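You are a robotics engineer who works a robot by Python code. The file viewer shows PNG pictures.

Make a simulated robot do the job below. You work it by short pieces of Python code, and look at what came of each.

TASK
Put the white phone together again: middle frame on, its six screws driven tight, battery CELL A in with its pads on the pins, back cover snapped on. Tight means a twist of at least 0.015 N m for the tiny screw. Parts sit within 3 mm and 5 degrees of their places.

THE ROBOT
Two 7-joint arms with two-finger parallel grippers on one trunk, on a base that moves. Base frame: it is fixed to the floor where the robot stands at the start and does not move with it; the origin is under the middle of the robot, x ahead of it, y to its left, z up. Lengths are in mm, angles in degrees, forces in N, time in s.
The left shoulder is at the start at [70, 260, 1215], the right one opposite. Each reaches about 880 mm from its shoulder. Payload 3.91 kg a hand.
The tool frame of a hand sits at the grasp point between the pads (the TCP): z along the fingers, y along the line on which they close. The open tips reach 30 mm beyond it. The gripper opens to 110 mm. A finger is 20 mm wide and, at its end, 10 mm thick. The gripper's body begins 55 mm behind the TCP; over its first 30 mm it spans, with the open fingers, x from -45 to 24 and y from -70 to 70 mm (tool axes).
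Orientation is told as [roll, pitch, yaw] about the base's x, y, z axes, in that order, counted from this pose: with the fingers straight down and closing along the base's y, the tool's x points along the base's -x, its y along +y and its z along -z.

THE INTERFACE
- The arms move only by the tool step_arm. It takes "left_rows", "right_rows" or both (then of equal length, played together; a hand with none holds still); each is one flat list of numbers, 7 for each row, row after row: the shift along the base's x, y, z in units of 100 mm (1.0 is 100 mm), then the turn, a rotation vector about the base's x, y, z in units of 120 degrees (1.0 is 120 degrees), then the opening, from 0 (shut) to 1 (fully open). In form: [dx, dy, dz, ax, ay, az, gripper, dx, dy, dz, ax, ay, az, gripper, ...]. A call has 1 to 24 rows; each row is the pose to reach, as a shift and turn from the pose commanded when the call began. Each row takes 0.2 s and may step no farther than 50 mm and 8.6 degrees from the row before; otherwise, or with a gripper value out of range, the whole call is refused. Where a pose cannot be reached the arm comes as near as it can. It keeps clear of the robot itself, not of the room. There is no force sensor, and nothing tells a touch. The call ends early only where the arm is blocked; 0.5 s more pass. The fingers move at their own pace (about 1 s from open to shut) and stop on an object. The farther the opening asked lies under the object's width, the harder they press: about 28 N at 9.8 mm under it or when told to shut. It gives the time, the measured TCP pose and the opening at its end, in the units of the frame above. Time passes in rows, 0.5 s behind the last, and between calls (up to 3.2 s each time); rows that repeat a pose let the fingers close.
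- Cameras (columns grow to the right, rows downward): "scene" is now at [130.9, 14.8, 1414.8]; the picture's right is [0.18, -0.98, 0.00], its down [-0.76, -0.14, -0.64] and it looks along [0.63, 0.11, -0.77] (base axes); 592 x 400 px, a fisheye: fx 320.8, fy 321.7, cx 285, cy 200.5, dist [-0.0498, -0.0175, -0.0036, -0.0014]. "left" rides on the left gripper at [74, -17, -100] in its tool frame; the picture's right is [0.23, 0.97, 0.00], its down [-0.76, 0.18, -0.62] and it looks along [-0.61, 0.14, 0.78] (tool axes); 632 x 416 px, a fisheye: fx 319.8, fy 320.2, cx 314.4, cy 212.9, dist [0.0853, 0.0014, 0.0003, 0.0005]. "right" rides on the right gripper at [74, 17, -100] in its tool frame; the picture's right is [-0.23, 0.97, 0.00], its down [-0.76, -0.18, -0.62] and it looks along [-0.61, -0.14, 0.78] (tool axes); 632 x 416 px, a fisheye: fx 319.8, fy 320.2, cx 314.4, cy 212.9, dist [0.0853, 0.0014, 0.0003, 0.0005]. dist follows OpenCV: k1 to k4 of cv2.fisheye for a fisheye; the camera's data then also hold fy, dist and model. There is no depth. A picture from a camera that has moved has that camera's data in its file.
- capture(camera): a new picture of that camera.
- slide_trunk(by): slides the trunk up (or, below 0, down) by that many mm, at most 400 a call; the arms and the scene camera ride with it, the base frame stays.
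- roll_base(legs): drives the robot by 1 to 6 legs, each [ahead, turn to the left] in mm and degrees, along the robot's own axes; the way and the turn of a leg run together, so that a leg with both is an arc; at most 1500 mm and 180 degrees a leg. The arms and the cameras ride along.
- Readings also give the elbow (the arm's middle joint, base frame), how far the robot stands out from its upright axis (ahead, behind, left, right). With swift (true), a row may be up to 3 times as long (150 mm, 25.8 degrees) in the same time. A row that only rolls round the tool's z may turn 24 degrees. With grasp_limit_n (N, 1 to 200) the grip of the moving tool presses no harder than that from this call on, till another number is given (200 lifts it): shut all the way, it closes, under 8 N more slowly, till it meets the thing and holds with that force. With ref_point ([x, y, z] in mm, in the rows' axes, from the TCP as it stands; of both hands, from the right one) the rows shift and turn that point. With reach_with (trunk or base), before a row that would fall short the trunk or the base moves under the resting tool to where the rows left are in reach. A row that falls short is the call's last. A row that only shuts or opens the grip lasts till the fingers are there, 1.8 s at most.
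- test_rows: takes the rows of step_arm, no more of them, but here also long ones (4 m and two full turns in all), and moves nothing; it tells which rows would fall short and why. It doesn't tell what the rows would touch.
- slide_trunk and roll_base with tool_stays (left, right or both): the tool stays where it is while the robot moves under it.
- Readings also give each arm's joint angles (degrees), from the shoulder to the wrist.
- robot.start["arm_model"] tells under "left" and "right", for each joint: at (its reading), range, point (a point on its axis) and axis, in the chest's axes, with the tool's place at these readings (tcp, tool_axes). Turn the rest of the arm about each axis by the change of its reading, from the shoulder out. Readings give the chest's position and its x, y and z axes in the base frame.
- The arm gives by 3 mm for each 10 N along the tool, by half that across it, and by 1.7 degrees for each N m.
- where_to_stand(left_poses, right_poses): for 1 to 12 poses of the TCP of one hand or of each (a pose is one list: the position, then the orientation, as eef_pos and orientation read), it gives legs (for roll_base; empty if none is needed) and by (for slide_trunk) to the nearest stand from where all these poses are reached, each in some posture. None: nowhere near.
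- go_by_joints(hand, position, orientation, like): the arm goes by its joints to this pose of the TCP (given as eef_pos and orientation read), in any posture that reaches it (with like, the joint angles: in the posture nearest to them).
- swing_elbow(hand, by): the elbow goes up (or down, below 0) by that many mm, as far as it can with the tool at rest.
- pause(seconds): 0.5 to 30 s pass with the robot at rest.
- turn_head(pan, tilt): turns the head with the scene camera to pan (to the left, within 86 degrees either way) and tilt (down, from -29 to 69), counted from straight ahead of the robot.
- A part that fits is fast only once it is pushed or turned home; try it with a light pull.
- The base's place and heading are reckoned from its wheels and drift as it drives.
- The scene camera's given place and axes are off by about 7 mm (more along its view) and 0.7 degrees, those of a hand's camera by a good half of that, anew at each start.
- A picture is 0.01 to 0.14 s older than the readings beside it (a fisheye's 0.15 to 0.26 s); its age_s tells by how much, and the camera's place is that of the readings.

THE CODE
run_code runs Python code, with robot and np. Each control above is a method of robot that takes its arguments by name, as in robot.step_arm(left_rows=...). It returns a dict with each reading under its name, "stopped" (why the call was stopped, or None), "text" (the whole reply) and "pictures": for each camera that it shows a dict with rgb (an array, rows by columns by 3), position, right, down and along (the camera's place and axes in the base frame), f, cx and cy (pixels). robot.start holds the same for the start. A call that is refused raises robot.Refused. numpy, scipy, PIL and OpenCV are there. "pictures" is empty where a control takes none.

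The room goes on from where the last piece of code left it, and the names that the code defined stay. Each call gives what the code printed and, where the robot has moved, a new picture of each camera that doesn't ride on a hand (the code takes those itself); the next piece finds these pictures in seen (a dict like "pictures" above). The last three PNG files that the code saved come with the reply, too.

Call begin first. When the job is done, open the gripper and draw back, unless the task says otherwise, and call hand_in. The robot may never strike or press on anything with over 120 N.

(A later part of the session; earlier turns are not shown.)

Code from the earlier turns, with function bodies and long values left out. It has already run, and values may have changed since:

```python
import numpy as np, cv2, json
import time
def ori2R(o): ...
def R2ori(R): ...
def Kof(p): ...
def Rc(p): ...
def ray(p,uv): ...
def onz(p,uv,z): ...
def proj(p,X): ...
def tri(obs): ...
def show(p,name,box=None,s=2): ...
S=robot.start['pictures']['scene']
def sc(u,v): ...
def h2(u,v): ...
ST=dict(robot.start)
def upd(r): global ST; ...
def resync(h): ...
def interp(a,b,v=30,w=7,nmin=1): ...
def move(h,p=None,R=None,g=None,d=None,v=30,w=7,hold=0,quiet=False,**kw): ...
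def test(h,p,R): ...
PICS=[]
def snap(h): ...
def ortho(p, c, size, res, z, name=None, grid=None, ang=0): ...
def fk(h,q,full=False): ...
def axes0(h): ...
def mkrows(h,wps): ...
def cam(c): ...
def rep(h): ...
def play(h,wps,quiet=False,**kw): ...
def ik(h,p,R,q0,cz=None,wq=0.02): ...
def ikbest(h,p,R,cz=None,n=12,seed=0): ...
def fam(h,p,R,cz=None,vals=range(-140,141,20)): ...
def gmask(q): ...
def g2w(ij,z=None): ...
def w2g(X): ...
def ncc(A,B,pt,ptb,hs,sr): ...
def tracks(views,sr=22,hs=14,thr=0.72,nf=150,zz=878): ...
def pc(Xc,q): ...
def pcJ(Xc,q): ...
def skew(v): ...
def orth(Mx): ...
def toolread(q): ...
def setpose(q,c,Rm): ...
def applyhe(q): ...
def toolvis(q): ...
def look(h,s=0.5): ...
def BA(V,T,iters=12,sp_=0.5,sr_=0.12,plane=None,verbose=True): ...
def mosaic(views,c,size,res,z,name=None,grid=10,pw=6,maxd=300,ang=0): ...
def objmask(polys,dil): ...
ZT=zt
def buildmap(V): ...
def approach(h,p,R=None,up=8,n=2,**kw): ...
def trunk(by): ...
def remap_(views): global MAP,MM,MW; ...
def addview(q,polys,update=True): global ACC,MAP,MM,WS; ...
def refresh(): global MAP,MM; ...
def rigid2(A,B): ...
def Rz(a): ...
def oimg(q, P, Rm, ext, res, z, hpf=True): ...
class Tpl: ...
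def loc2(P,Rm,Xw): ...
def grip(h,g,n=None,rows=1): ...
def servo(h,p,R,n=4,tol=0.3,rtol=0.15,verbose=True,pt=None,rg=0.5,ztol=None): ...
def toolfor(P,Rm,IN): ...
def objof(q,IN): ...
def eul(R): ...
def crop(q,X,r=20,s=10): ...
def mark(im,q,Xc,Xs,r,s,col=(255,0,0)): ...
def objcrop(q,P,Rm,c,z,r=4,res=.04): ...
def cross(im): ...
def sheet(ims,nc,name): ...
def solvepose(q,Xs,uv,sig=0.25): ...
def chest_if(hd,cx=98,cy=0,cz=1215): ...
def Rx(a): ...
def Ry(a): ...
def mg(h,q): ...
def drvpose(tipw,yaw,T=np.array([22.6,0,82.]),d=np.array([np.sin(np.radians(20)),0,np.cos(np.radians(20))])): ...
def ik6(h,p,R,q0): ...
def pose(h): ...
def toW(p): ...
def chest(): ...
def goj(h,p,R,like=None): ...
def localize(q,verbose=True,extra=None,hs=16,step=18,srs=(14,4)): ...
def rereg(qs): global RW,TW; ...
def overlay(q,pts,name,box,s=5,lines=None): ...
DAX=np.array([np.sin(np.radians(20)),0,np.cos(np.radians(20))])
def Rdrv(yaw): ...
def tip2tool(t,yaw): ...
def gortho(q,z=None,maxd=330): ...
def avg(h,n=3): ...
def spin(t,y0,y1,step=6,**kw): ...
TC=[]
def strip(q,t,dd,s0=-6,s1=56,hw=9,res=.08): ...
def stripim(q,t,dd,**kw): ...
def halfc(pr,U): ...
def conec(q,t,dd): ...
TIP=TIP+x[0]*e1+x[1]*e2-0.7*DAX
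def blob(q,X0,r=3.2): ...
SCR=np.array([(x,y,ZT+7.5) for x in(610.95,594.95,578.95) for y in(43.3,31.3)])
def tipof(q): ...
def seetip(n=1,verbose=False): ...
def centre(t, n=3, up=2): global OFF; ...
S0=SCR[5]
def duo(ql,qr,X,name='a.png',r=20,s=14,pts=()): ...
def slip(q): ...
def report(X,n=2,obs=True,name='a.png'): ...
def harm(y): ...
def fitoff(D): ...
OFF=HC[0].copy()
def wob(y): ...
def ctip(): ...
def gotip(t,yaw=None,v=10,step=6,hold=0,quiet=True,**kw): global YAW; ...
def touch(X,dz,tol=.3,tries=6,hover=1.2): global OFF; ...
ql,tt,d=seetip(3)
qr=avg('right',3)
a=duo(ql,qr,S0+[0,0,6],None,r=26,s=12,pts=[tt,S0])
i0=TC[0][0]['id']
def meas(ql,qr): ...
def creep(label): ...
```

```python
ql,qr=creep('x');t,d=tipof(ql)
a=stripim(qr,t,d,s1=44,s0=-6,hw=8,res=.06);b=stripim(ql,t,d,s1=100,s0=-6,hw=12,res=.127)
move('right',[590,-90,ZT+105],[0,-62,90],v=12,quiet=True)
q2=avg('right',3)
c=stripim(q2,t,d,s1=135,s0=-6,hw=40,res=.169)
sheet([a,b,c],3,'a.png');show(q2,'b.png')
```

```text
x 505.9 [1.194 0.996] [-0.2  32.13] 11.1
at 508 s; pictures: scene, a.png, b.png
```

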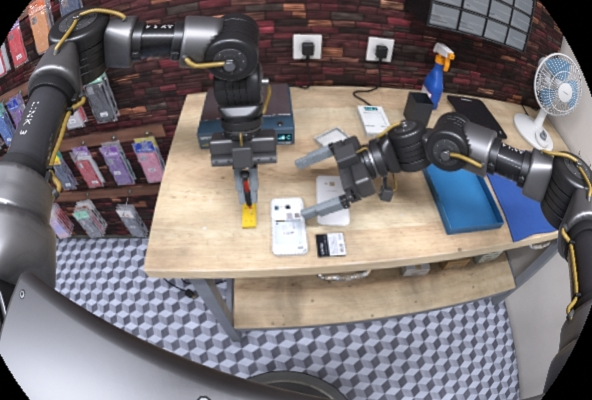

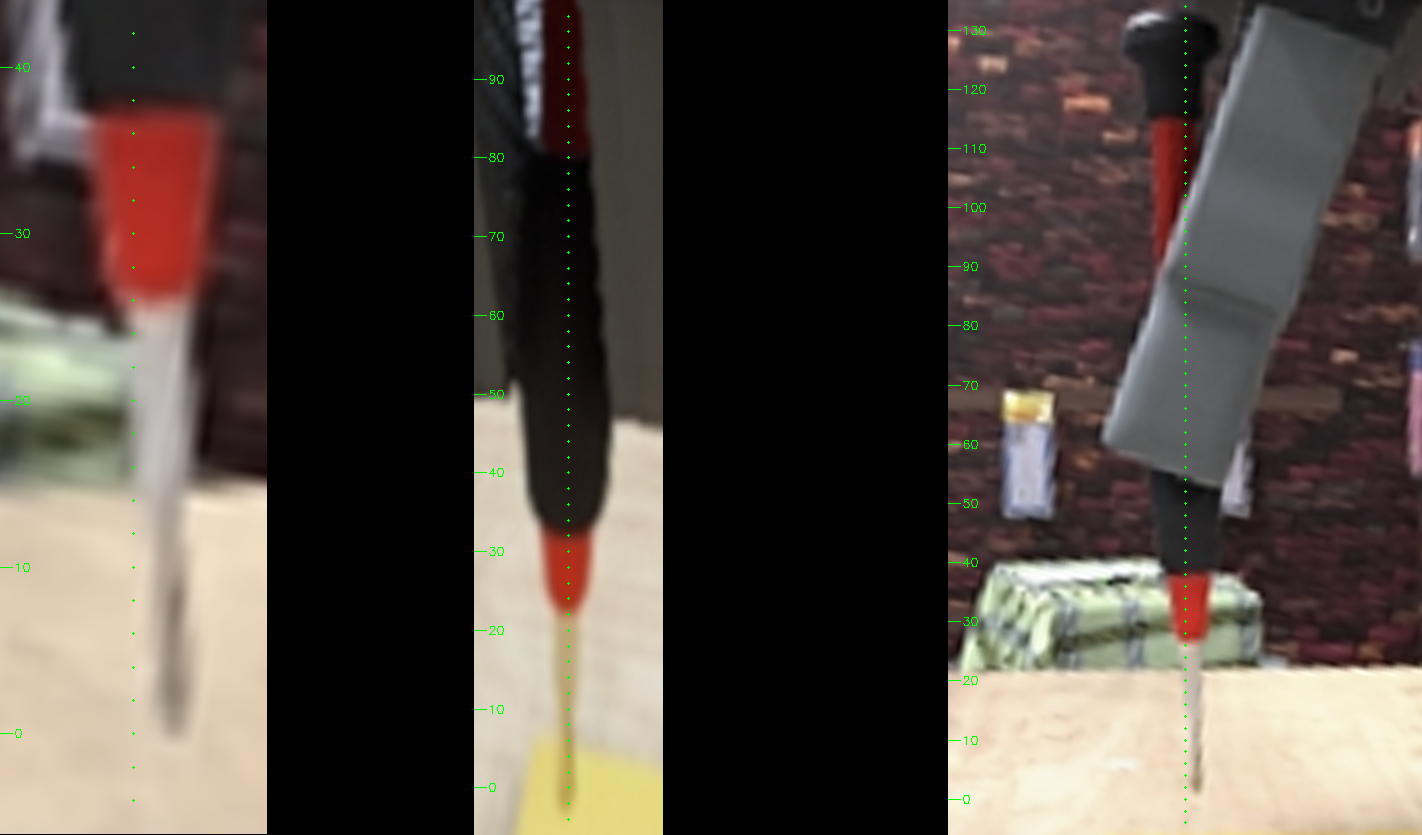

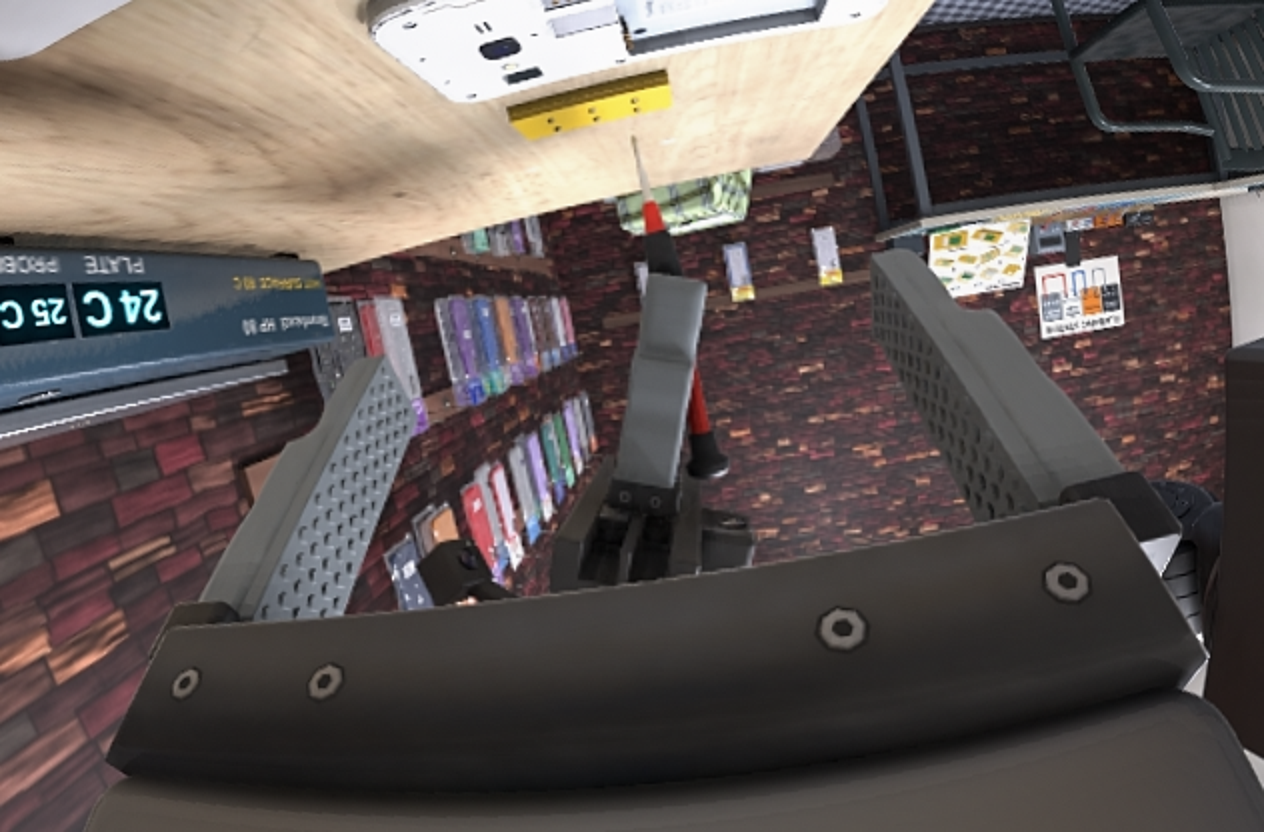

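```python
def edges(q,t,d):
    im,S_,U,n=strip(q,t,d);im=im.astype(float);red=im[...,0]-(im[...,1]+im[...,2])/2
    c,w=halfc(red[(S_>28)&(S_<32)].mean(0),U)
    pr=red[:,np.abs(U-c)<1.0].mean(1);hi=np.median(pr[(S_>29)&(S_<32)]);lo=np.median(pr[(S_>41)&(S_<45)])
    m=(S_>31)&(S_<43);e=31+np.sum(np.clip((pr[m]-lo)/(hi-lo),0,1))*.08
    return c,e,n
TIP0,DAX0=TIP.copy(),DAX.copy()
print([np.round(edges(qr_,*tipof(ql_))[:2],2) for ql_,qr_ in TC])
E_R=np.mean([edges(qr_,*tipof(ql_))[1] for ql_,qr_ in TC])
def retip(ql,qr,verbose=True):
    global TIP,DAX
    tot=np.zeros(3)
    for it in range(2):
        t,d=tipof(ql);p_,R_=toolvis(ql);e1=np.cross([0,1,0],DAX);e1/=np.linalg.norm(e1);e2=np.cross(DAX,e1)
        c1,s1,n1=edges(qr,t,d);c2,s2,n2=edges(ql,t,d);n1=R_.T@n1;n2=R_.T@n2
        x=np.linalg.solve([[n1@e1,n1@e2],[n2@e1,n2@e2]],[c1,c2])
        piv=TIP-62*DAX;DAX=DAX+e1*x[0]/32;DAX/=np.linalg.norm(DAX);TIP=piv+62*DAX+e2*x[1]-(s1-E_R)*DAX
        tot+=[x[0]*62/32,x[1],E_R-s1]
    if verbose: print('retip',np.round(tot,2),'TIP',np.round(TIP,2),'tilt %.2f'%np.degrees(np.arcsin(DAX[0])),'own e %.2f'%edges(ql,*tipof(ql))[1])
OBS=lambda X,dy=100: ([X[0]+12,X[1]-dy,ZT+50],[0,-35,90])
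move('right',*OBS(S0),v=12,quiet=True)
ql,tt,d=seetip(3);qr=avg('right',3);localize(qr);retip(ql,qr)
t,d=tipof(ql);sheet([stripim(qr,t,d,s1=42,s0=-5,hw=6,res=.055),stripim(ql,t,d,s1=42,s0=-5,hw=6,res=.055)],2,'a.png')
```

```text
[array([ 0.06, 37.36]), array([-0.01, 37.24]), array([ 0.03, 36.95]), array([-0.03, 36.91])]
loc right n 100 inl 93 med 0.18 tcp [589.44 -68.82 929.68] ori [  0.17 -35.01  90.17] vs read [ 0.1  -0.01 -1.33]
retip [ 2.38 -0.04  0.5 ] TIP [25.23  0.41 80.21] tilt 22.20 own e 33.57
at 511 s; pictures: scene, a.png
```

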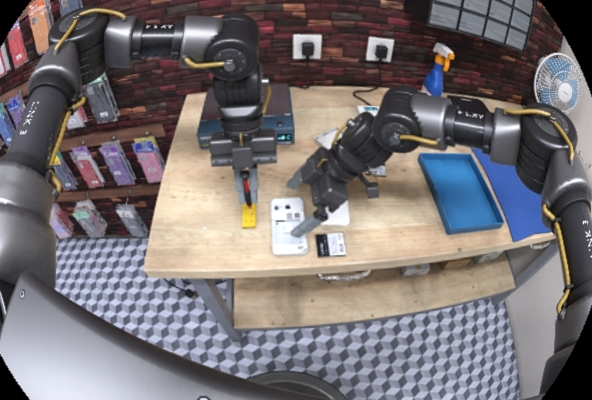

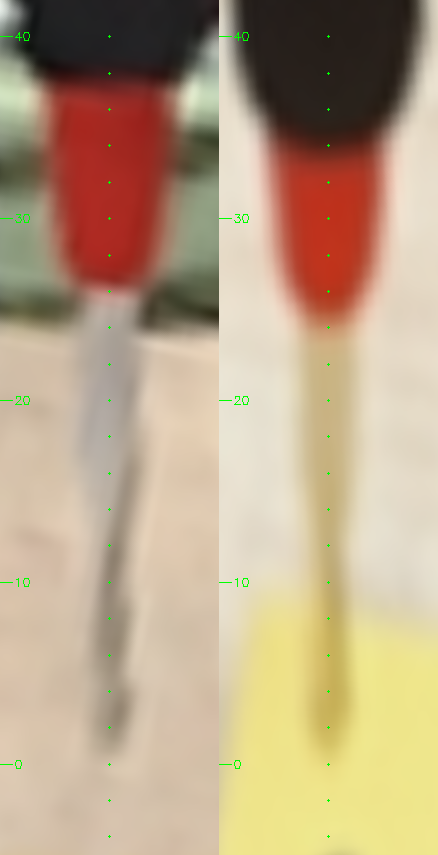

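```python
def centre(t,n=3,up=2,w0=2):
    global OFF
    es=[OFF.copy()]*w0
    for i in range(n):
        c=np.array(t)+OFF;gotip(c+[0,0,up]);gotip(c)
        q,tt,d=seetip();es.append(c-tt);OFF=np.mean(es,0);print(' at',np.round(tt-t,2),'tilt',np.round(np.degrees(d[:2]),2),'OFF',np.round(OFF,2))
    return q,tt
gotip(S0+[0,0,6]+OFF,v=3)
q,tt=centre(S0+[0,0,2],3)
ql,tt,d=seetip(2);qr=avg('right',2);localize(qr,False);retip(ql,qr)
ims=duo(ql,qr,S0,None,pts=[tipof(ql)[0]])
touch(S0,-1.6)
ims+=report(S0);sheet(ims,2,'a.png')
```

```text
at [-0.04  0.28  0.57] tilt [0.  0.4] OFF [0.26 1.31 0.37]
 at [-0.31  0.51 -0.21] tilt [-0.01  0.4 ] OFF [0.34 1.18 0.42]
 at [ 0.03  0.47 -0.62] tilt [0.   0.41] OFF [0.34 1.08 0.54]
retip [ 0.   -0.02  0.25] TIP [25.32  0.39 80.44] tilt 22.20 own e 33.86
 touch [-0.33  0.68 -0.59]
 touch [ 0.71 -0.35 -0.78]
 touch [ 0.11  0.71 -0.72]
 touch [ 0.49 -0.01 -0.77]
 touch [ 0.7   0.09 -0.77]
 touch [ 0.46  0.23 -0.33]
tip [-0.07  0.28  2.38] cmd [0.  0.  1.2] tilt [0.02 0.38] slip [-0.   34.01] w 11.1 J7 0.6
at 528 s; pictures: scene, a.png
```

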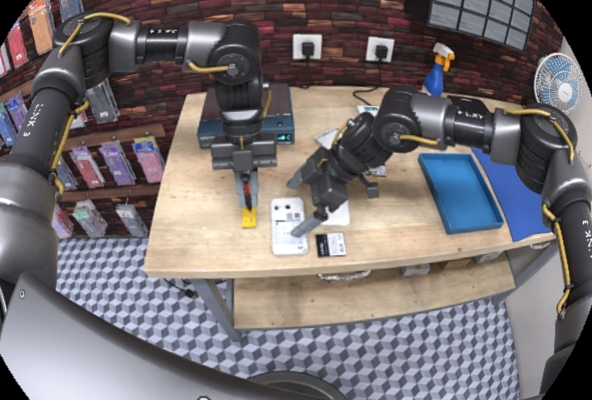

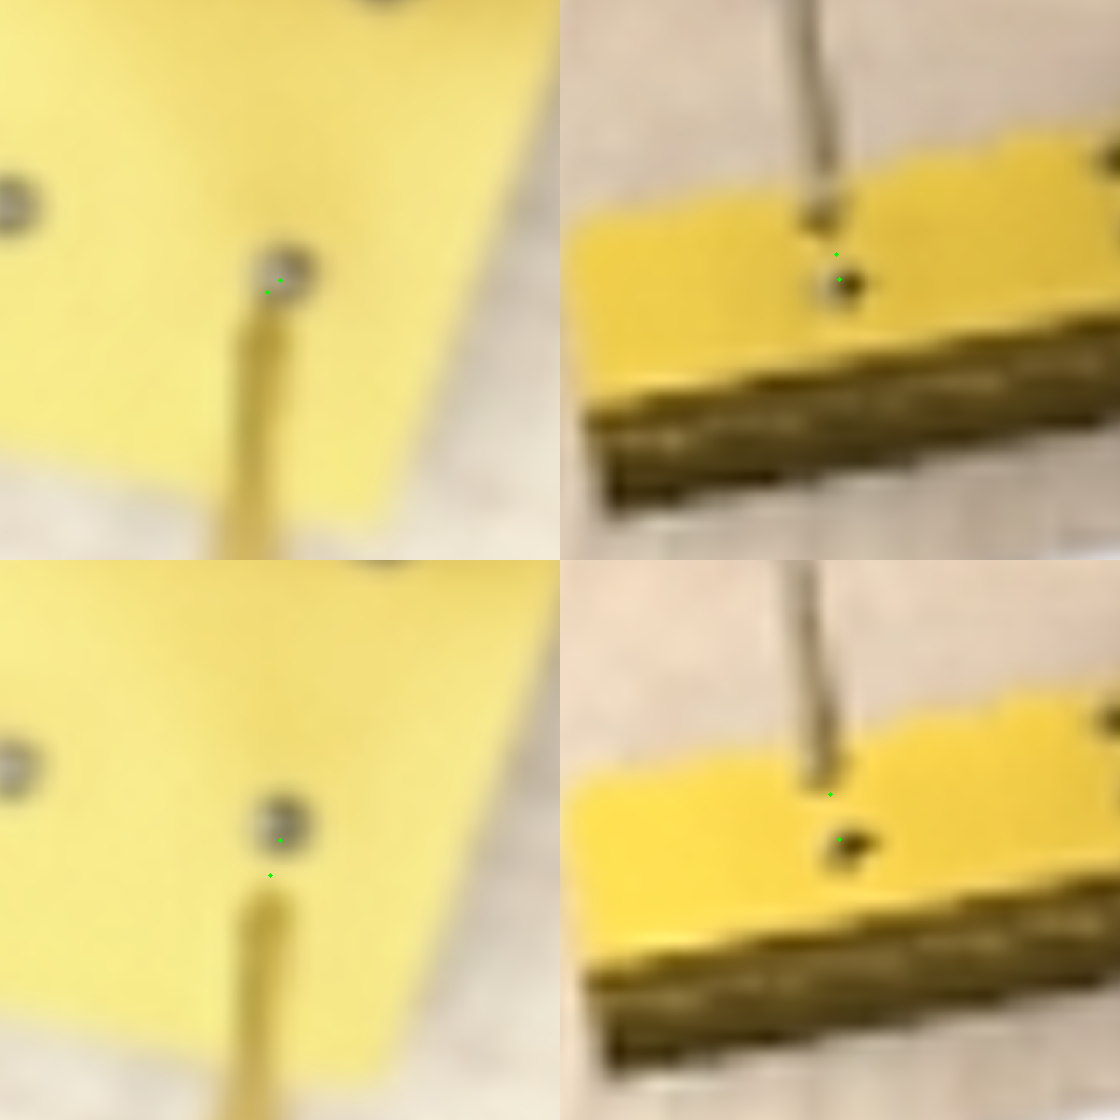

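```python
def blob2(q,X0,r=3.0):
    # centroid of the non-yellow spot, in the picture
    c=proj(q,X0)[0];dist=np.linalg.norm(X0-q['position']);k=320/dist;s=8;R_=int(np.ceil(5*k))
    im=crop(q,X0,R_,s).astype(float);yel=(im[...,0]+im[...,1])/2-im[...,2]
    ii,jj=np.mgrid[0:im.shape[0],0:im.shape[1]];u=jj/s-R_;v=ii/s-R_;rr=np.hypot(u,v)/k
    bg=np.median(yel[(rr>2.4)&(rr<3.2)]);w=np.clip(1-yel/bg-.2,0,1)*(rr<2.4)
    for it in range(3):
        cu,cv=(w*u).sum()/w.sum(),(w*v).sum()/w.sum();w=np.clip(1-yel/bg-.2,0,1)*(np.hypot(u-cu,v-cv)/k<2.3)
    return c+[cu,cv]
gotip(S0+[0,0,9]+OFF,v=3)
ql,tt,d=seetip(3);qr=avg('right',3);localize(qr);retip(ql,qr);print(ctip()-tipof(ql)[0])
for s_ in SCR:
    X_,res=tri([(q,blob2(q,s_-[0,0,.4])) for q in(ql,qr)]);print(np.round(X_-s_,2),res,np.round(onz(ql,blob2(ql,s_),ZT+7.1)[0]-s_,2))
```

```text
loc right n 99 inl 84 med 0.18 tcp [589.44 -68.78 929.77] ori [  0.18 -34.98  90.16] vs read [ 0.09  0.15 -1.24]
retip [-0.17  0.02 -0.22] TIP [25.09  0.42 80.3 ] tilt 22.04 own e 33.55
[-1.404  0.607 -0.823]
[0.55 0.17 1.8 ] [array([-0.7,  1.1]), array([-0.8, -0.3])] [ 0.11 -0.12 -0.4 ]
[-0.03 -0.04 -0.48] [array([-0.1,  0.1]), array([-0.1, -0. ])] [ 0.11 -0.05 -0.4 ]
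[0.67 0.34 2.05] [array([-0.7,  1.2]), array([-1. , -0.4])] [ 0.02  0.02 -0.4 ]
[ 0.02 -0.05 -0.42] [array([ 0. , -0.1]), array([0., 0.])] [-0.   -0.04 -0.4 ]
[0.84 0.25 2.06] [array([-0.7,  1.4]), array([-1.1, -0.6])] [ 0.14 -0.05 -0.4 ]
[ 0.21  0.13 -0.49] [array([-0.1,  0.1]), array([-0.1, -0. ])] [ 0.35  0.14 -0.4 ]
at 530 s; pictures: scene
```

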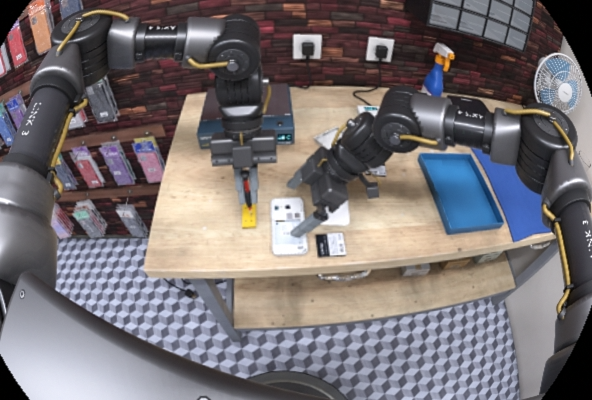

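```python
OFF=np.array([-.3,.65,-.1]);S1=S0+[.15,.1,-.45]
gotip(S1+[0,0,1.5]+OFF,v=3)
def twist(X,dz,ys,step=1.5,gain=.25):
    global OFF
    for y in ys:
        gotip(X+[0,0,dz]+OFF,y,step=step);q,tt,d=seetip();e=tt-X
        print(y,np.round(e,2),'own',np.round(edges(q,tt,d)[:2],2));OFF[:2]-=gain*e[:2]
    return q
t0=time.time();T0=ST['time']
q=twist(S1,-1.5,[180,195,210,225,240,255,270,280])
print(time.time()-t0,ST['time']-T0)
gotip(S1+[0,0,6]+OFF,v=1.5);report(S1);
```

```text
180 [ 0.25 -0.98 -0.04] own [ 0.02 33.55]
195 [-0.27 -0.38 -0.16] own [ 0.01 33.59]
210 [-0.36 -0.63 -0.2 ] own [ 0.02 33.58]
225 [-0.38 -0.18 -0.22] own [ 0.01 33.53]
240 [-0.41 -0.56 -0.26] own [ 0.   33.51]
255 [-0.39  0.1  -0.28] own [-0.01 33.54]
270 [ 0.25 -0.21 -0.44] own [ 0.03 33.57]
280 [-0.34 -0.79 -0.46] own [ 0.05 33.55]
47.71271872520447 20.899999999999977
tip [ 0.31 -0.16  6.05] cmd [ 0. -0.  6.] tilt [-0.11 -0.48] slip [ 0.06 33.58] w 11.1 J7 109.5
at 555 s; pictures: scene, a.png
```

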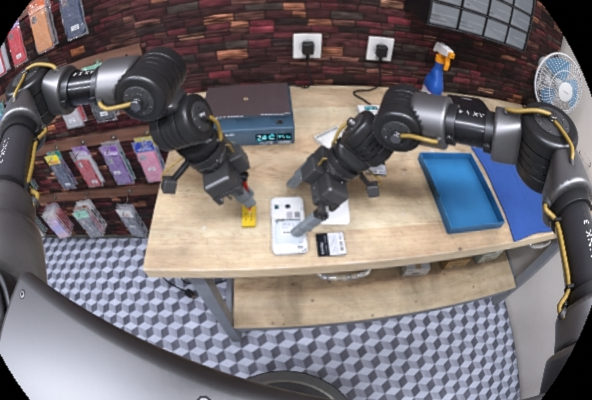

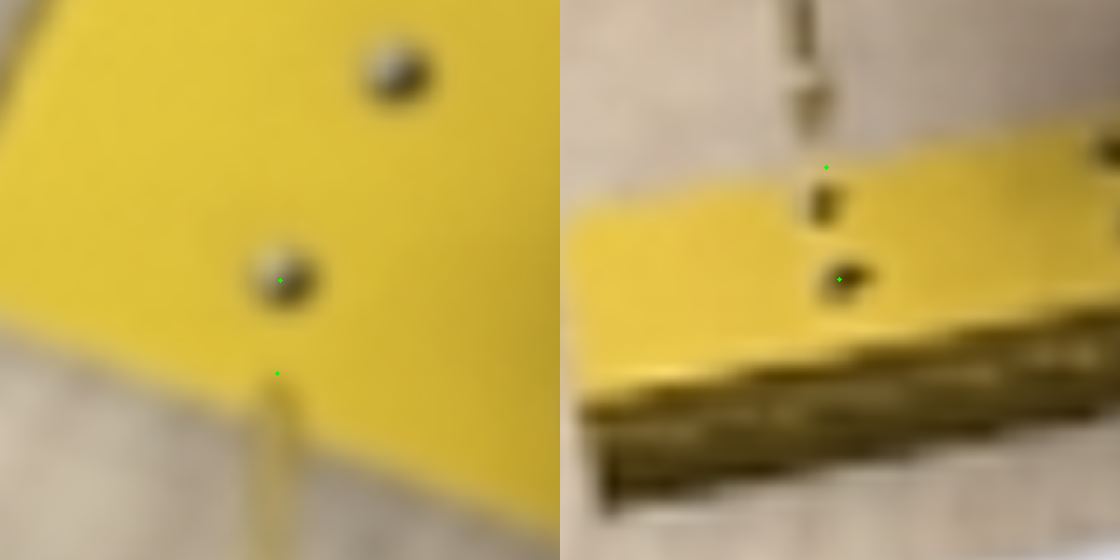

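```python
gotip(S1+[0,0,30]+OFF,v=10)
gotip([590,130,ZT+150],270,v=15,step=2)
move('right',[590,-190,ZT+140],[0,-10,90],v=20)
move('right',[590,-190,ZT+140],[0,0,180],w=8)
move('right',[590,-190,ZT+140],[0,10,270],w=8)
move('right',[578,-60,ZT+110],[0,70,270],v=15)
move('right',[578,20,ZT+70],v=15)
qr=look('right');localize(qr);print(qr['position']-[0,0,ZT],qr['along']);show(qr,'a.png')
```

```text
right t 560.6 pos [ 588.7 -189.7 1019.5] ori [ -0.2 -10.3  89.9] w 110.2 err [-1.26  0.28 -0.96] [ 0.3  -0.2  -0.15] J [112.2, 5.3, -116.9, 88.3, -55.4, 26.7, 68.9]
right t 563.6 pos [ 588.6 -189.6 1019.3] ori [   0.1   -0.1 -179.9] w 110.2 err [-1.44  0.36 -1.16] [-0.1   0.1   0.09] J [120.2, -5.0, -130.5, 88.1, -47.6, 31.4, -14.1]
right t 566.4 pos [ 588.9 -190.1 1019.4] ori [  0.2  10.2 -89.7] w 110.2 err [-1.11 -0.11 -1.06] [ 0.2  -0.2   0.25] J [118.3, 2.1, -128.4, 90.2, -41.5, 31.0, -105.0]
right t 568.8 pos [575.8 -59.2 991. ] ori [  0.4  69.8 -89.6] w 110.2 err [-2.18  0.76  0.54] [-0.2  -0.14  0.01] J [84.3, 16.7, -108.5, 89.3, -7.1, 30.8, -109.6]
right t 571.2 pos [576.7  19.8 951.7] ori [  0.4  69.9 -89.6] w 110.2 err [-1.27 -0.16  1.24] [-0.1  -0.14  0.01] J [78.7, 6.4, -108.6, 82.9, -6.2, 25.4, -110.8]
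loc right n 389 inl 387 med 0.08 tcp [575.98  19.28 949.41] ori [  0.18  69.91 -89.96] vs read [ 0.08 -0.24 -1.58]
[593.868 -44.841 169.347] [-0.14   0.524 -0.84 ]
at 572 s; pictures: scene, a.png
```

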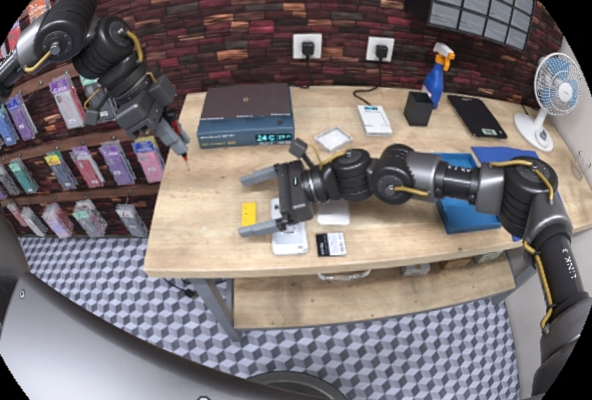

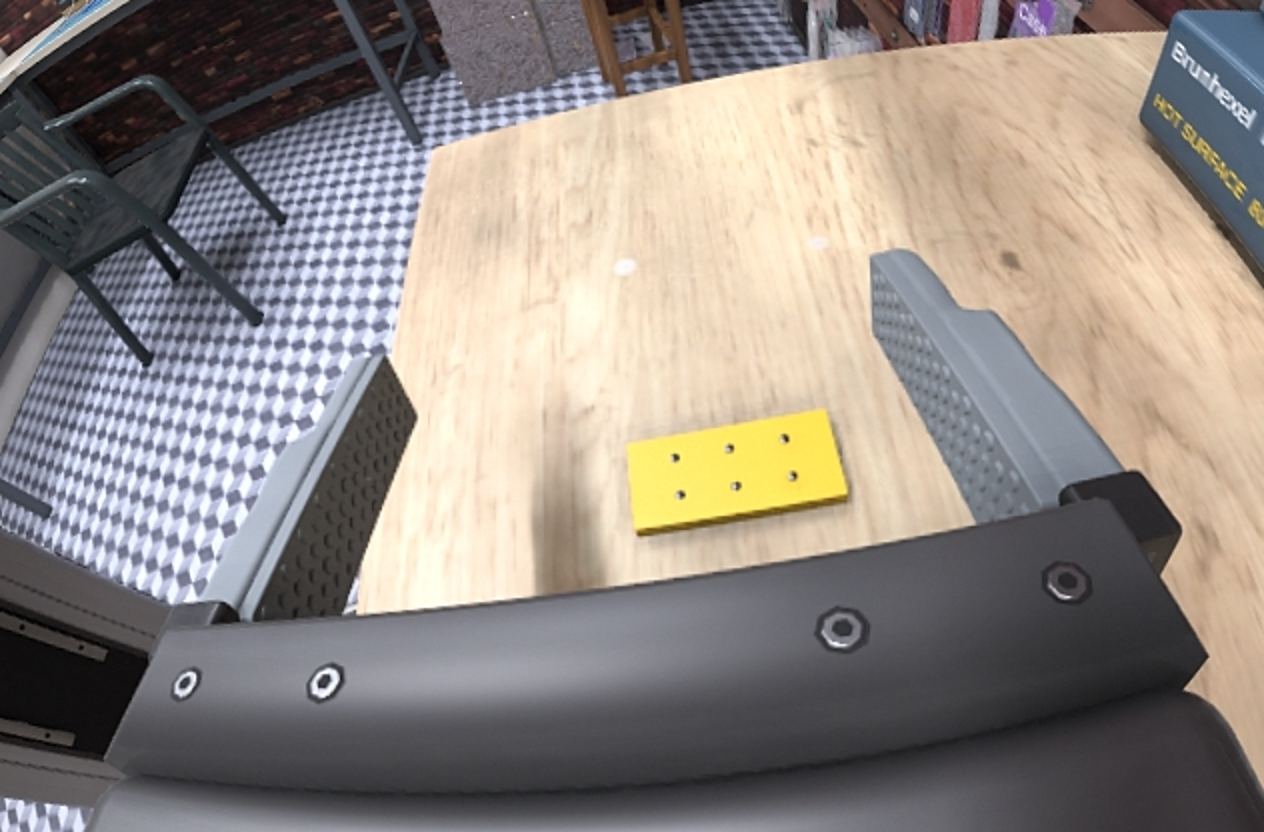

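```python
XC=np.array([589,-8,ZT+143])
gotip(XC+[0,25,0]+OFF,v=12);gotip(XC+OFF,v=6)
ims=[];CL=[]
for y in(270,248,225,202,180):
    gotip(XC+OFF,y,step=2);ql,tt,d=seetip(2);qr=avg('right',3);localize(qr,False);CL.append((ql,qr))
    ims.append(stripim(qr,tt,d,s1=10,s0=-3,hw=3,res=.016));print(ql['ninl'],qr['ninl'])
sheet(ims,5,'a.png');show(qr,'b.png')
```

```text
localize failed 0
Traceback (most recent call last):
  File "code83", line 7, in <module>
    ims.append(stripim(qr,tt,d,s1=10,s0=-3,hw=3,res=.016));print(ql['ninl'],qr['ninl'])
                                                                 ~~^^^^^^^^
KeyError: 'ninl'
at 577 s; pictures: scene
```

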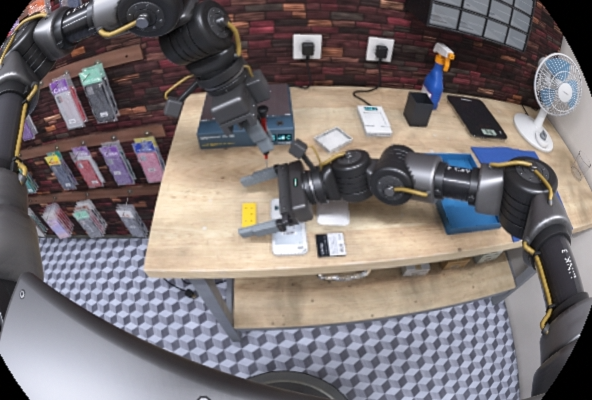

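```python
ims=[];CL=[]
for y in(270,248,225,202,180):
    gotip(XC+OFF,y,step=2);ql=look('left');tt,d=tipof(ql);qr=avg('right',3);localize(qr,False);CL.append((ql,qr))
    ims.append(stripim(qr,tt,d,s1=10,s0=-3,hw=3,res=.016))
sheet(ims,5,'a.png');show(qr,'b.png')
```

```text
at 593 s; pictures: scene, a.png, b.png
```

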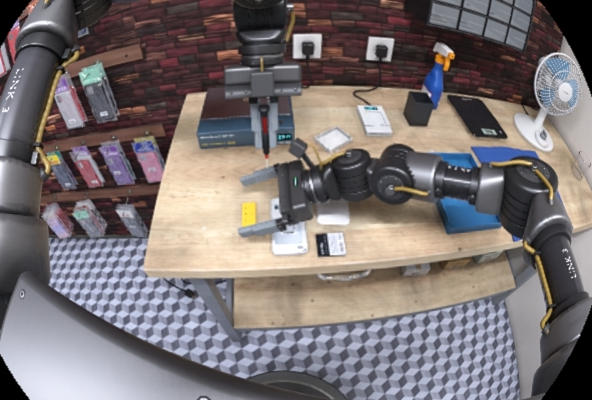

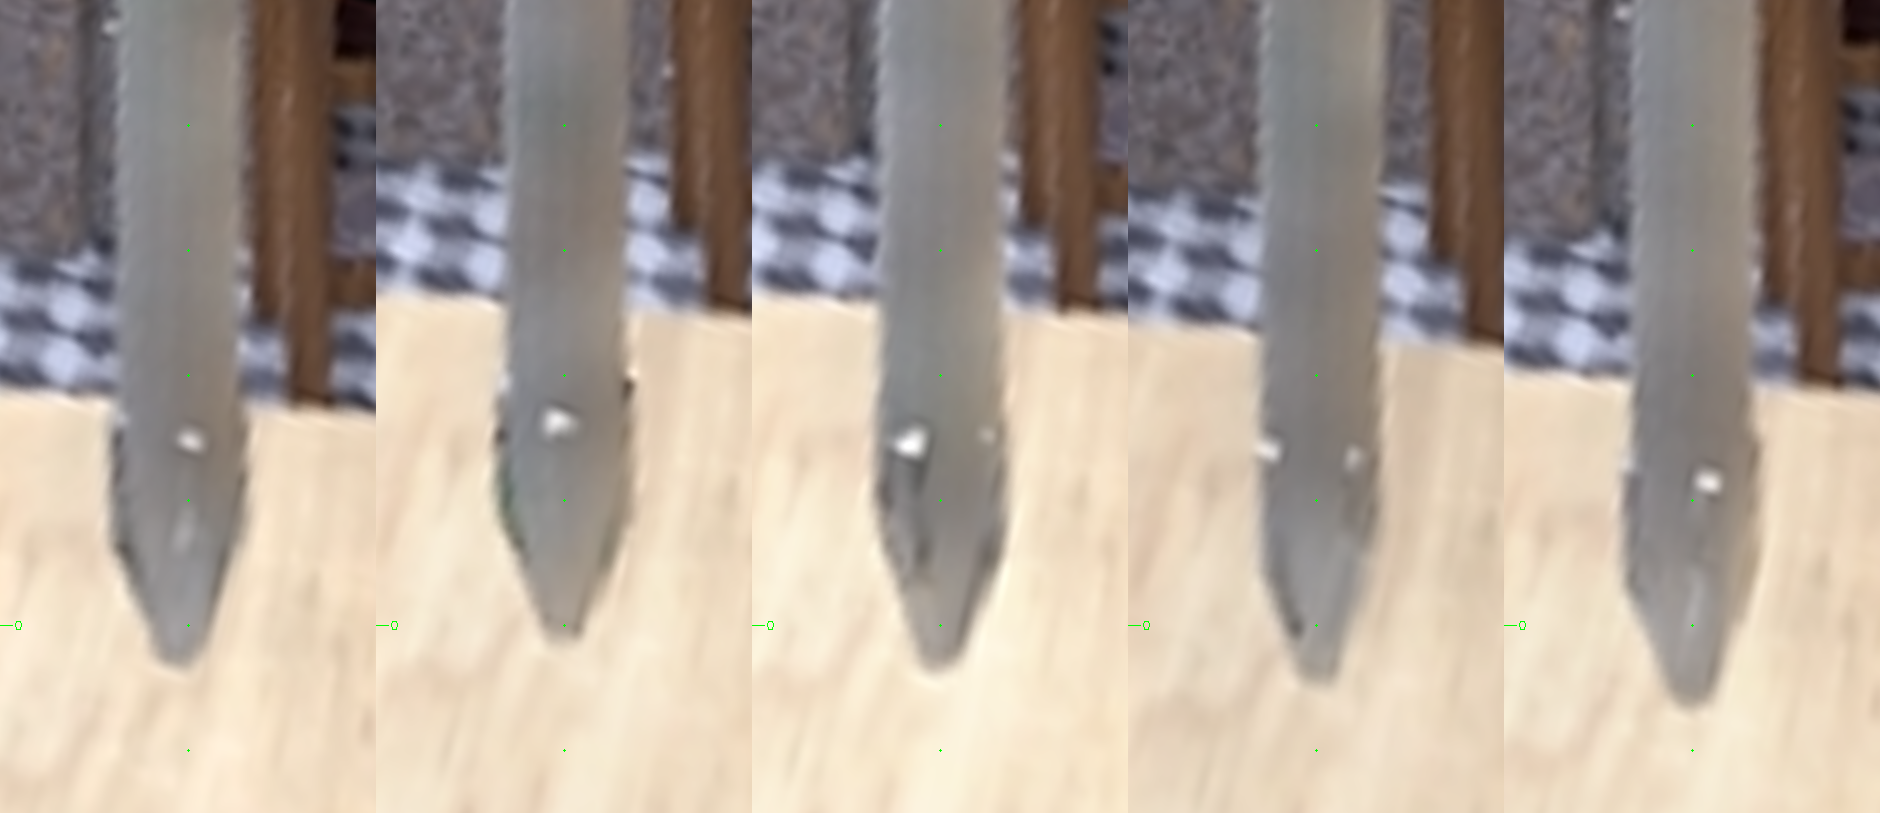

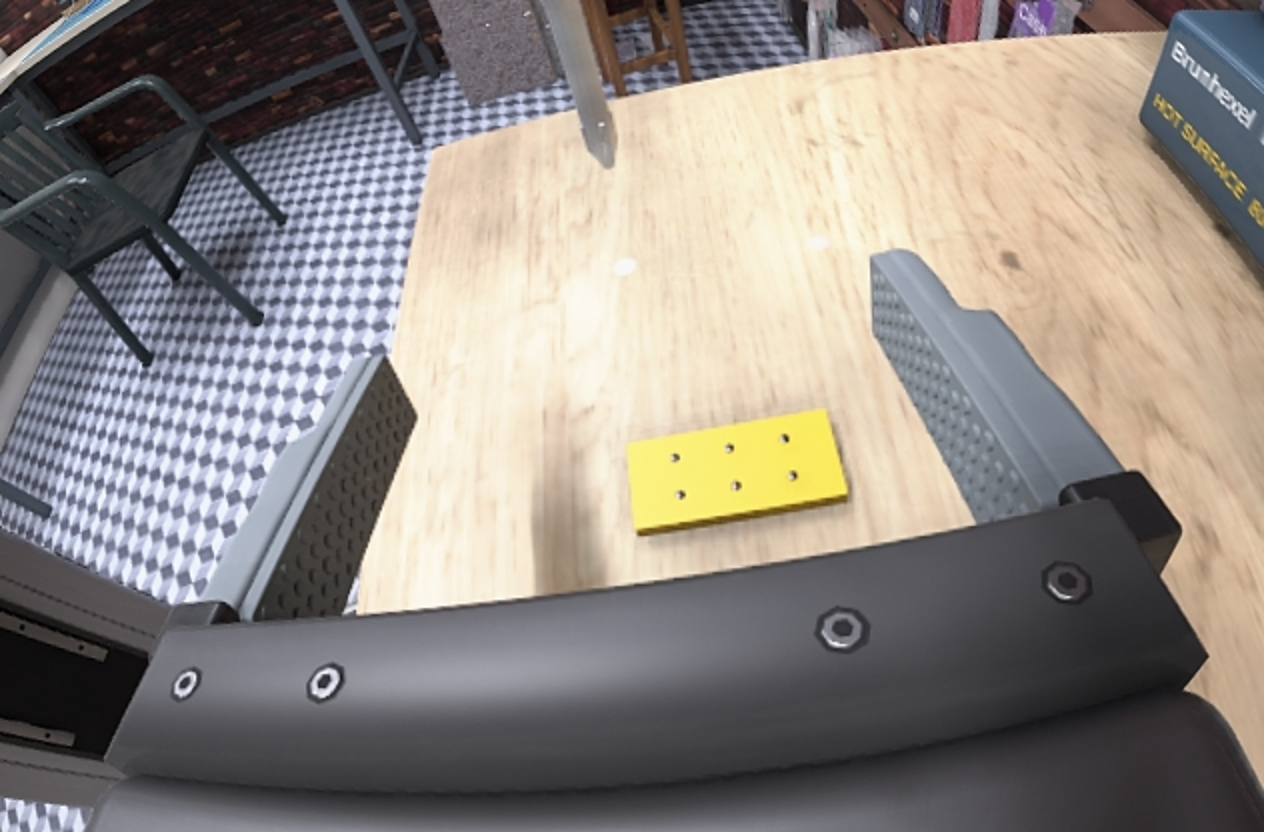

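```python
gotip([590,90,ZT+150],200,v=12,step=2)
move('right',[580,-100,ZT+110],[0,60,270],v=20,quiet=True)
move('right',[590,-190,ZT+140],[0,10,270],v=20,quiet=True)
move('right',[590,-190,ZT+140],[0,0,180],w=8,quiet=True)
move('right',[590,-190,ZT+140],[0,-10,90],w=8,quiet=True)
gotip(S1+[0,0,30]+OFF,180,v=12,step=2)
move('right',*OBS(S0),v=15)
gotip(S1+[0,0,9]+OFF,v=6)
ql,tt,d=seetip(3);qr=avg('right',3);localize(qr);retip(ql,qr)
Hp=S0+[8,0,-1.5]
for dz in(0,-1.5,-3):
    gotip(Hp+[0,0,dz]+OFF,v=3);q,tt,d=seetip();print('holder top: cmd',round(Hp[2]+dz-ZT,2),'tip',np.round(tt-[0,0,ZT],2),np.round(edges(q,tt,d)[:2],2))
qr=avg('right',3);localize(qr,False);duo(q,qr,tt,pts=[tt+[0,0,1],tt+[0,0,2]]);
gotip(Hp+[0,0,5]+OFF,v=3);
```

```text
right t 611.8 pos [590.7 -67.8 930.1] ori [  0.2 -34.8  89.8] w 110.2 err [-0.24  0.9  -0.36] [-0.2   0.16 -0.1 ] J [87.3, 5.0, -100.8, 81.7, -48.2, 16.6, 62.9]
loc right n 94 inl 78 med 0.21 tcp [589.92 -68.55 929.06] ori [  0.18 -34.83  89.9 ] vs read [-0.89 -0.01 -0.7 ]
retip [ 0.24 -0.01 -0.28] TIP [25.2   0.41 79.95] tilt 22.27 own e 33.37
holder top: cmd 6.0 tip [586.72  30.89   6.18] [ 0.02 33.38]
holder top: cmd 4.5 tip [586.76  30.92   6.15] [ 0.01 33.41]
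holder top: cmd 3.0 tip [586.73  30.95   6.06] [ 0.01 33.39]
at 620 s; pictures: scene, a.png
```

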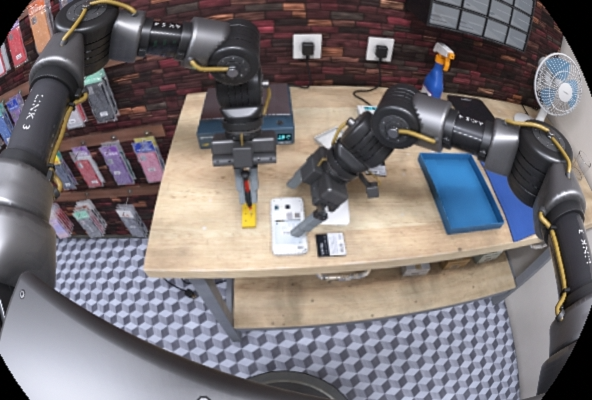

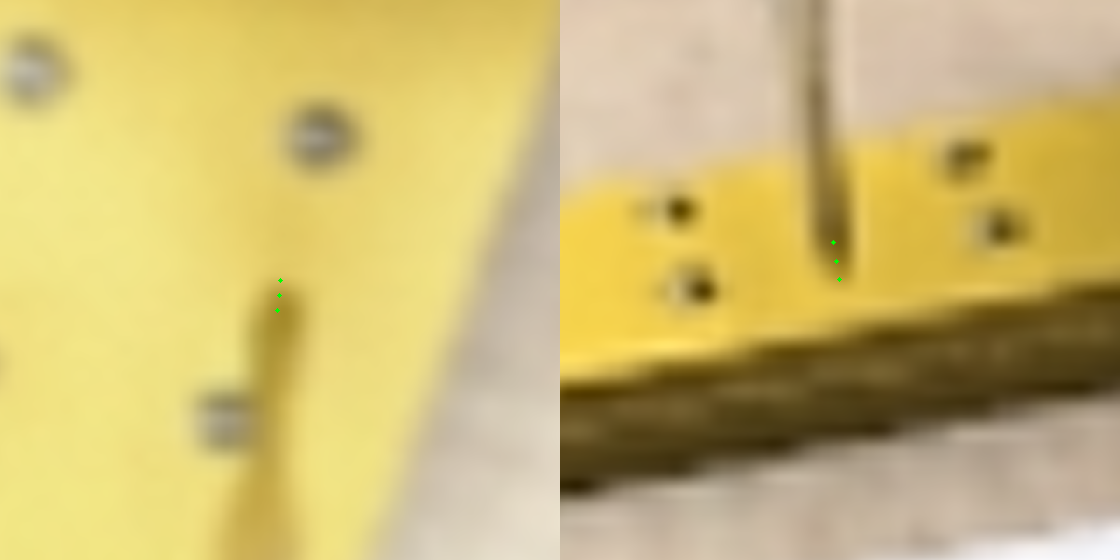

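```python
gotip(S1+[0,0,9]+OFF,v=4)
ql,tt,d=seetip(3);qr=avg('right',3);localize(qr,False)
X_,res=tri([(q,blob2(q,S1)) for q in(ql,qr)]);print(X_-S0,res,onz(ql,blob2(ql,S1),ZT+7.0)[0]-S0)
S1=np.r_[X_[:2],ZT+7.3]
def touch(X,dz,tol=.3,tries=10,hover=1.3,gain=.25):
    global OFF
    for i in range(tries):
        gotip(X+[0,0,hover]+OFF,v=3)
        gotip(X+[0,0,dz]+OFF);q,tt,d=seetip();e=tt-X;print(' touch',np.round(e,2))
        if np.hypot(*e[:2])<tol: return True
        OFF[:2]-=gain*e[:2]
    return False
ok=touch(S1,-1.0,.25,14)
if ok:
    gotip(S1+[0,0,-3]+OFF);report(S1)
```

```text
[ 0.038  0.175 -0.677] [array([-0.1,  0.1]), array([-0.1, -0. ])] [ 0.261  0.186 -0.5  ]
 touch [ 0.72  0.51 -0.03]
 touch [ 0.32  0.64 -0.01]
 touch [-0.47  0.58 -0.05]
 touch [ 0.32 -0.34 -0.03]
 touch [ 0.62 -0.19 -0.05]
 touch [ 0.41 -0.01 -0.  ]
 touch [ 0.61 -0.09 -0.07]
 touch [ 0.12 -0.19 -0.05]
tip [ 0.14 -0.2  -0.04] cmd [ 0. -0. -3.] tilt [-0.18  0.41] slip [ 0.05 33.47] w 11.1 J7 2.4
at 636 s; pictures: scene, a.png
```

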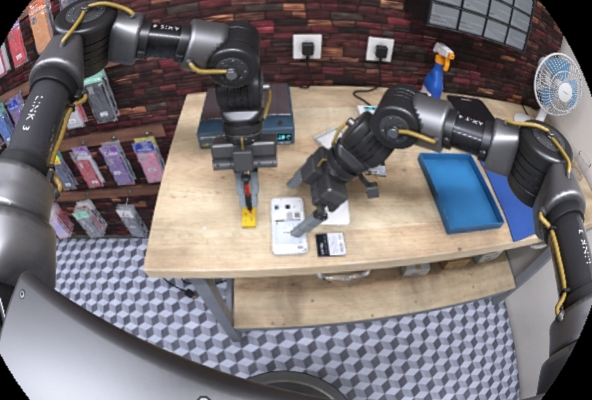

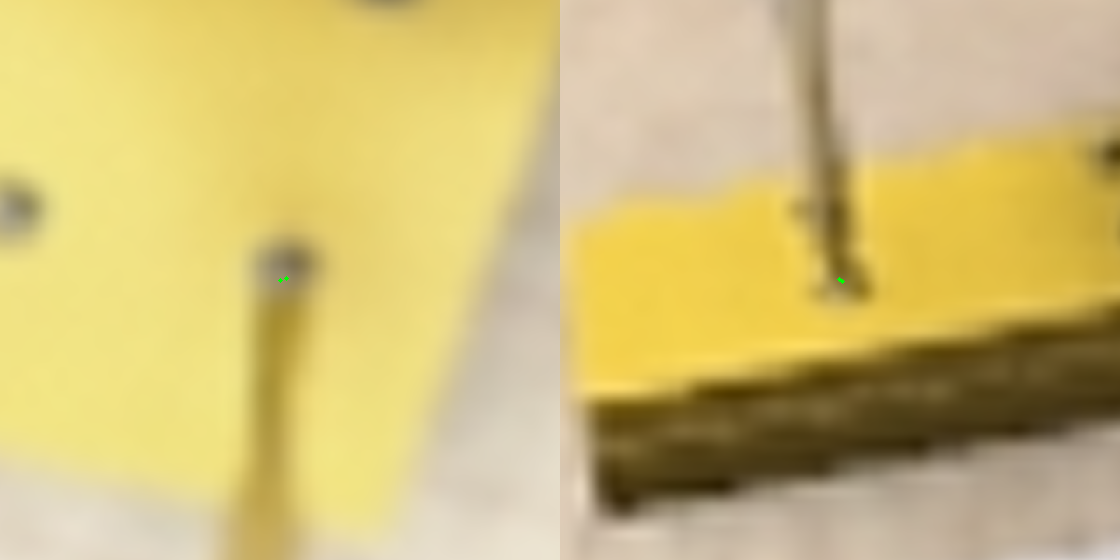

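```python
move('right',*OBS(S0,150),v=15,quiet=True)
q=twist(S1,-3,[168,156,144,132,120,108,96,84],step=1.5,gain=.15)
```

```text
168 [-0.84 -0.7  -0.24] own [ 0.15 33.31]
156 [-0.56 -0.67 -0.29] own [ 0.27 33.38]
144 [-0.72 -0.39 -0.26] own [ 0.22 33.38]
132 [-0.84 -0.63 -0.2 ] own [ 0.26 33.4 ]
120 [-0.62 -0.87 -0.23] own [ 0.31 33.42]
108 [-0.24 -0.29 -0.23] own [ 0.27 33.36]
96 [ 0.48 -0.48 -0.33] own [ 0.15 33.57]
84 [ 0.38  0.36 -0.36] own [ 0.07 33.48]
at 657 s; pictures: scene
```

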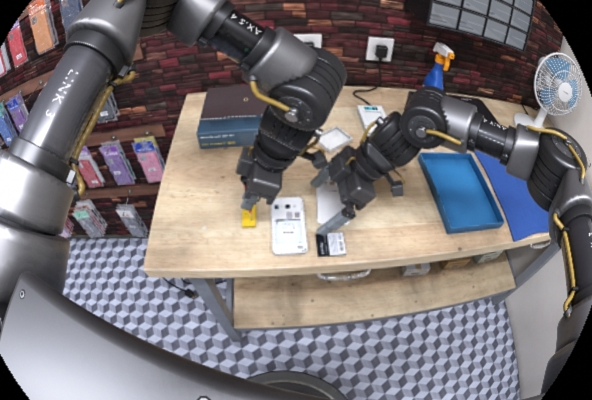

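```python
ims=report(S1,name=None)
gotip(S1+[0,0,6]+OFF,v=1);ims+=report(S1,name=None);sheet(ims,2,'a.png')
```

```text
tip [ 0.39  0.35 -0.37] cmd [ 0.06  0.05 -3.  ] tilt [0.47 0.24] slip [ 0.08 33.68] w 11.1 J7 -73.3
tip [0.71 0.01 5.68] cmd [0. 0. 6.] tilt [0.32 0.03] slip [ 0.07 33.69] w 11.1 J7 -73.5
at 661 s; pictures: scene, a.png
```

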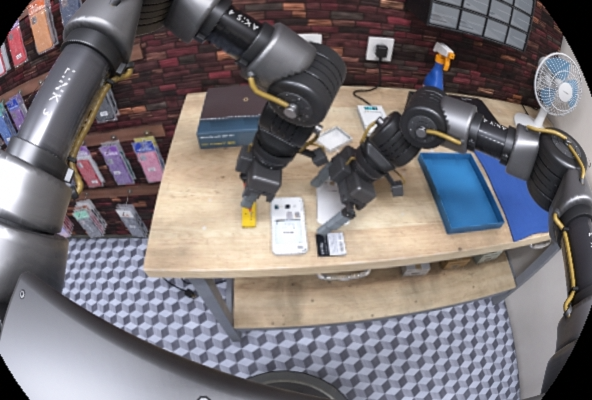

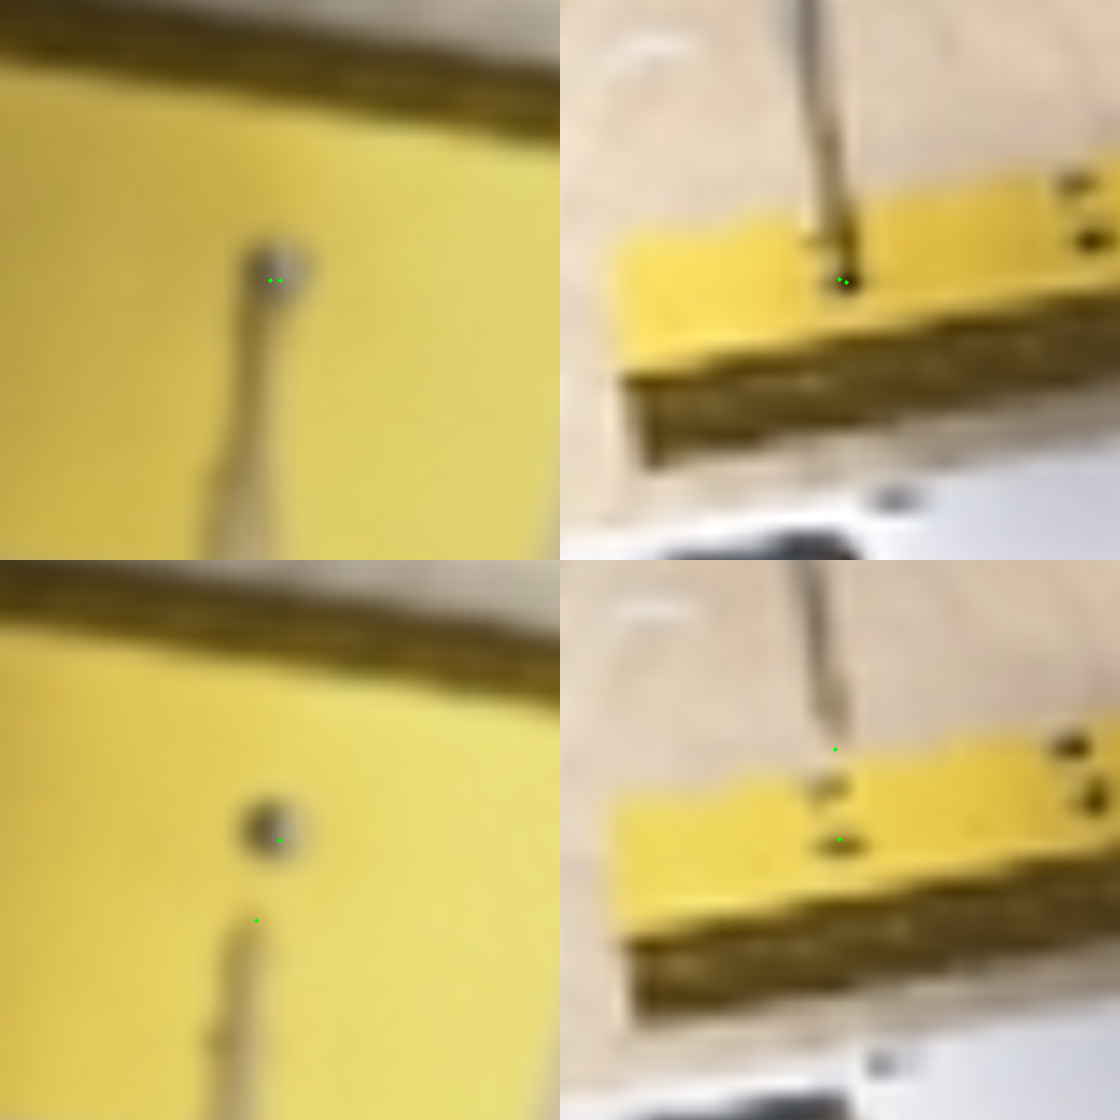

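```python
gotip(S1+[-14,0,12]+OFF,v=6)
gotip(S1+[-14,0,12]+OFF,180,step=2)
ql,tt,d=seetip(4)
print(np.round([onz(ql,blob2(ql,s_-[0,0,.6]),ZT+6.9)[0][:2]-s_[:2] for s_ in SCR],2).tolist())
ref=TC[3][0];print(np.round([onz(ref,blob2(ref,s_-[0,0,.6]),ZT+6.9)[0][:2]-s_[:2] for s_ in SCR],2).tolist())
s=cam('scene');show(s,'s.png',(300,20,592,260),6)
show(S,'b.png',(330,0,592,200),6)
```

```text
[[0.02, -0.09], [-0.02, -0.05], [-0.0, -0.11], [0.05, -0.05], [0.01, 0.02], [0.26, 0.09]]
[[-0.01, 0.03], [-0.16, 0.05], [-0.04, 0.02], [-0.0, -0.09], [-0.08, -0.06], [-0.07, -0.09]]
at 673 s; pictures: scene, s.png, b.png
```

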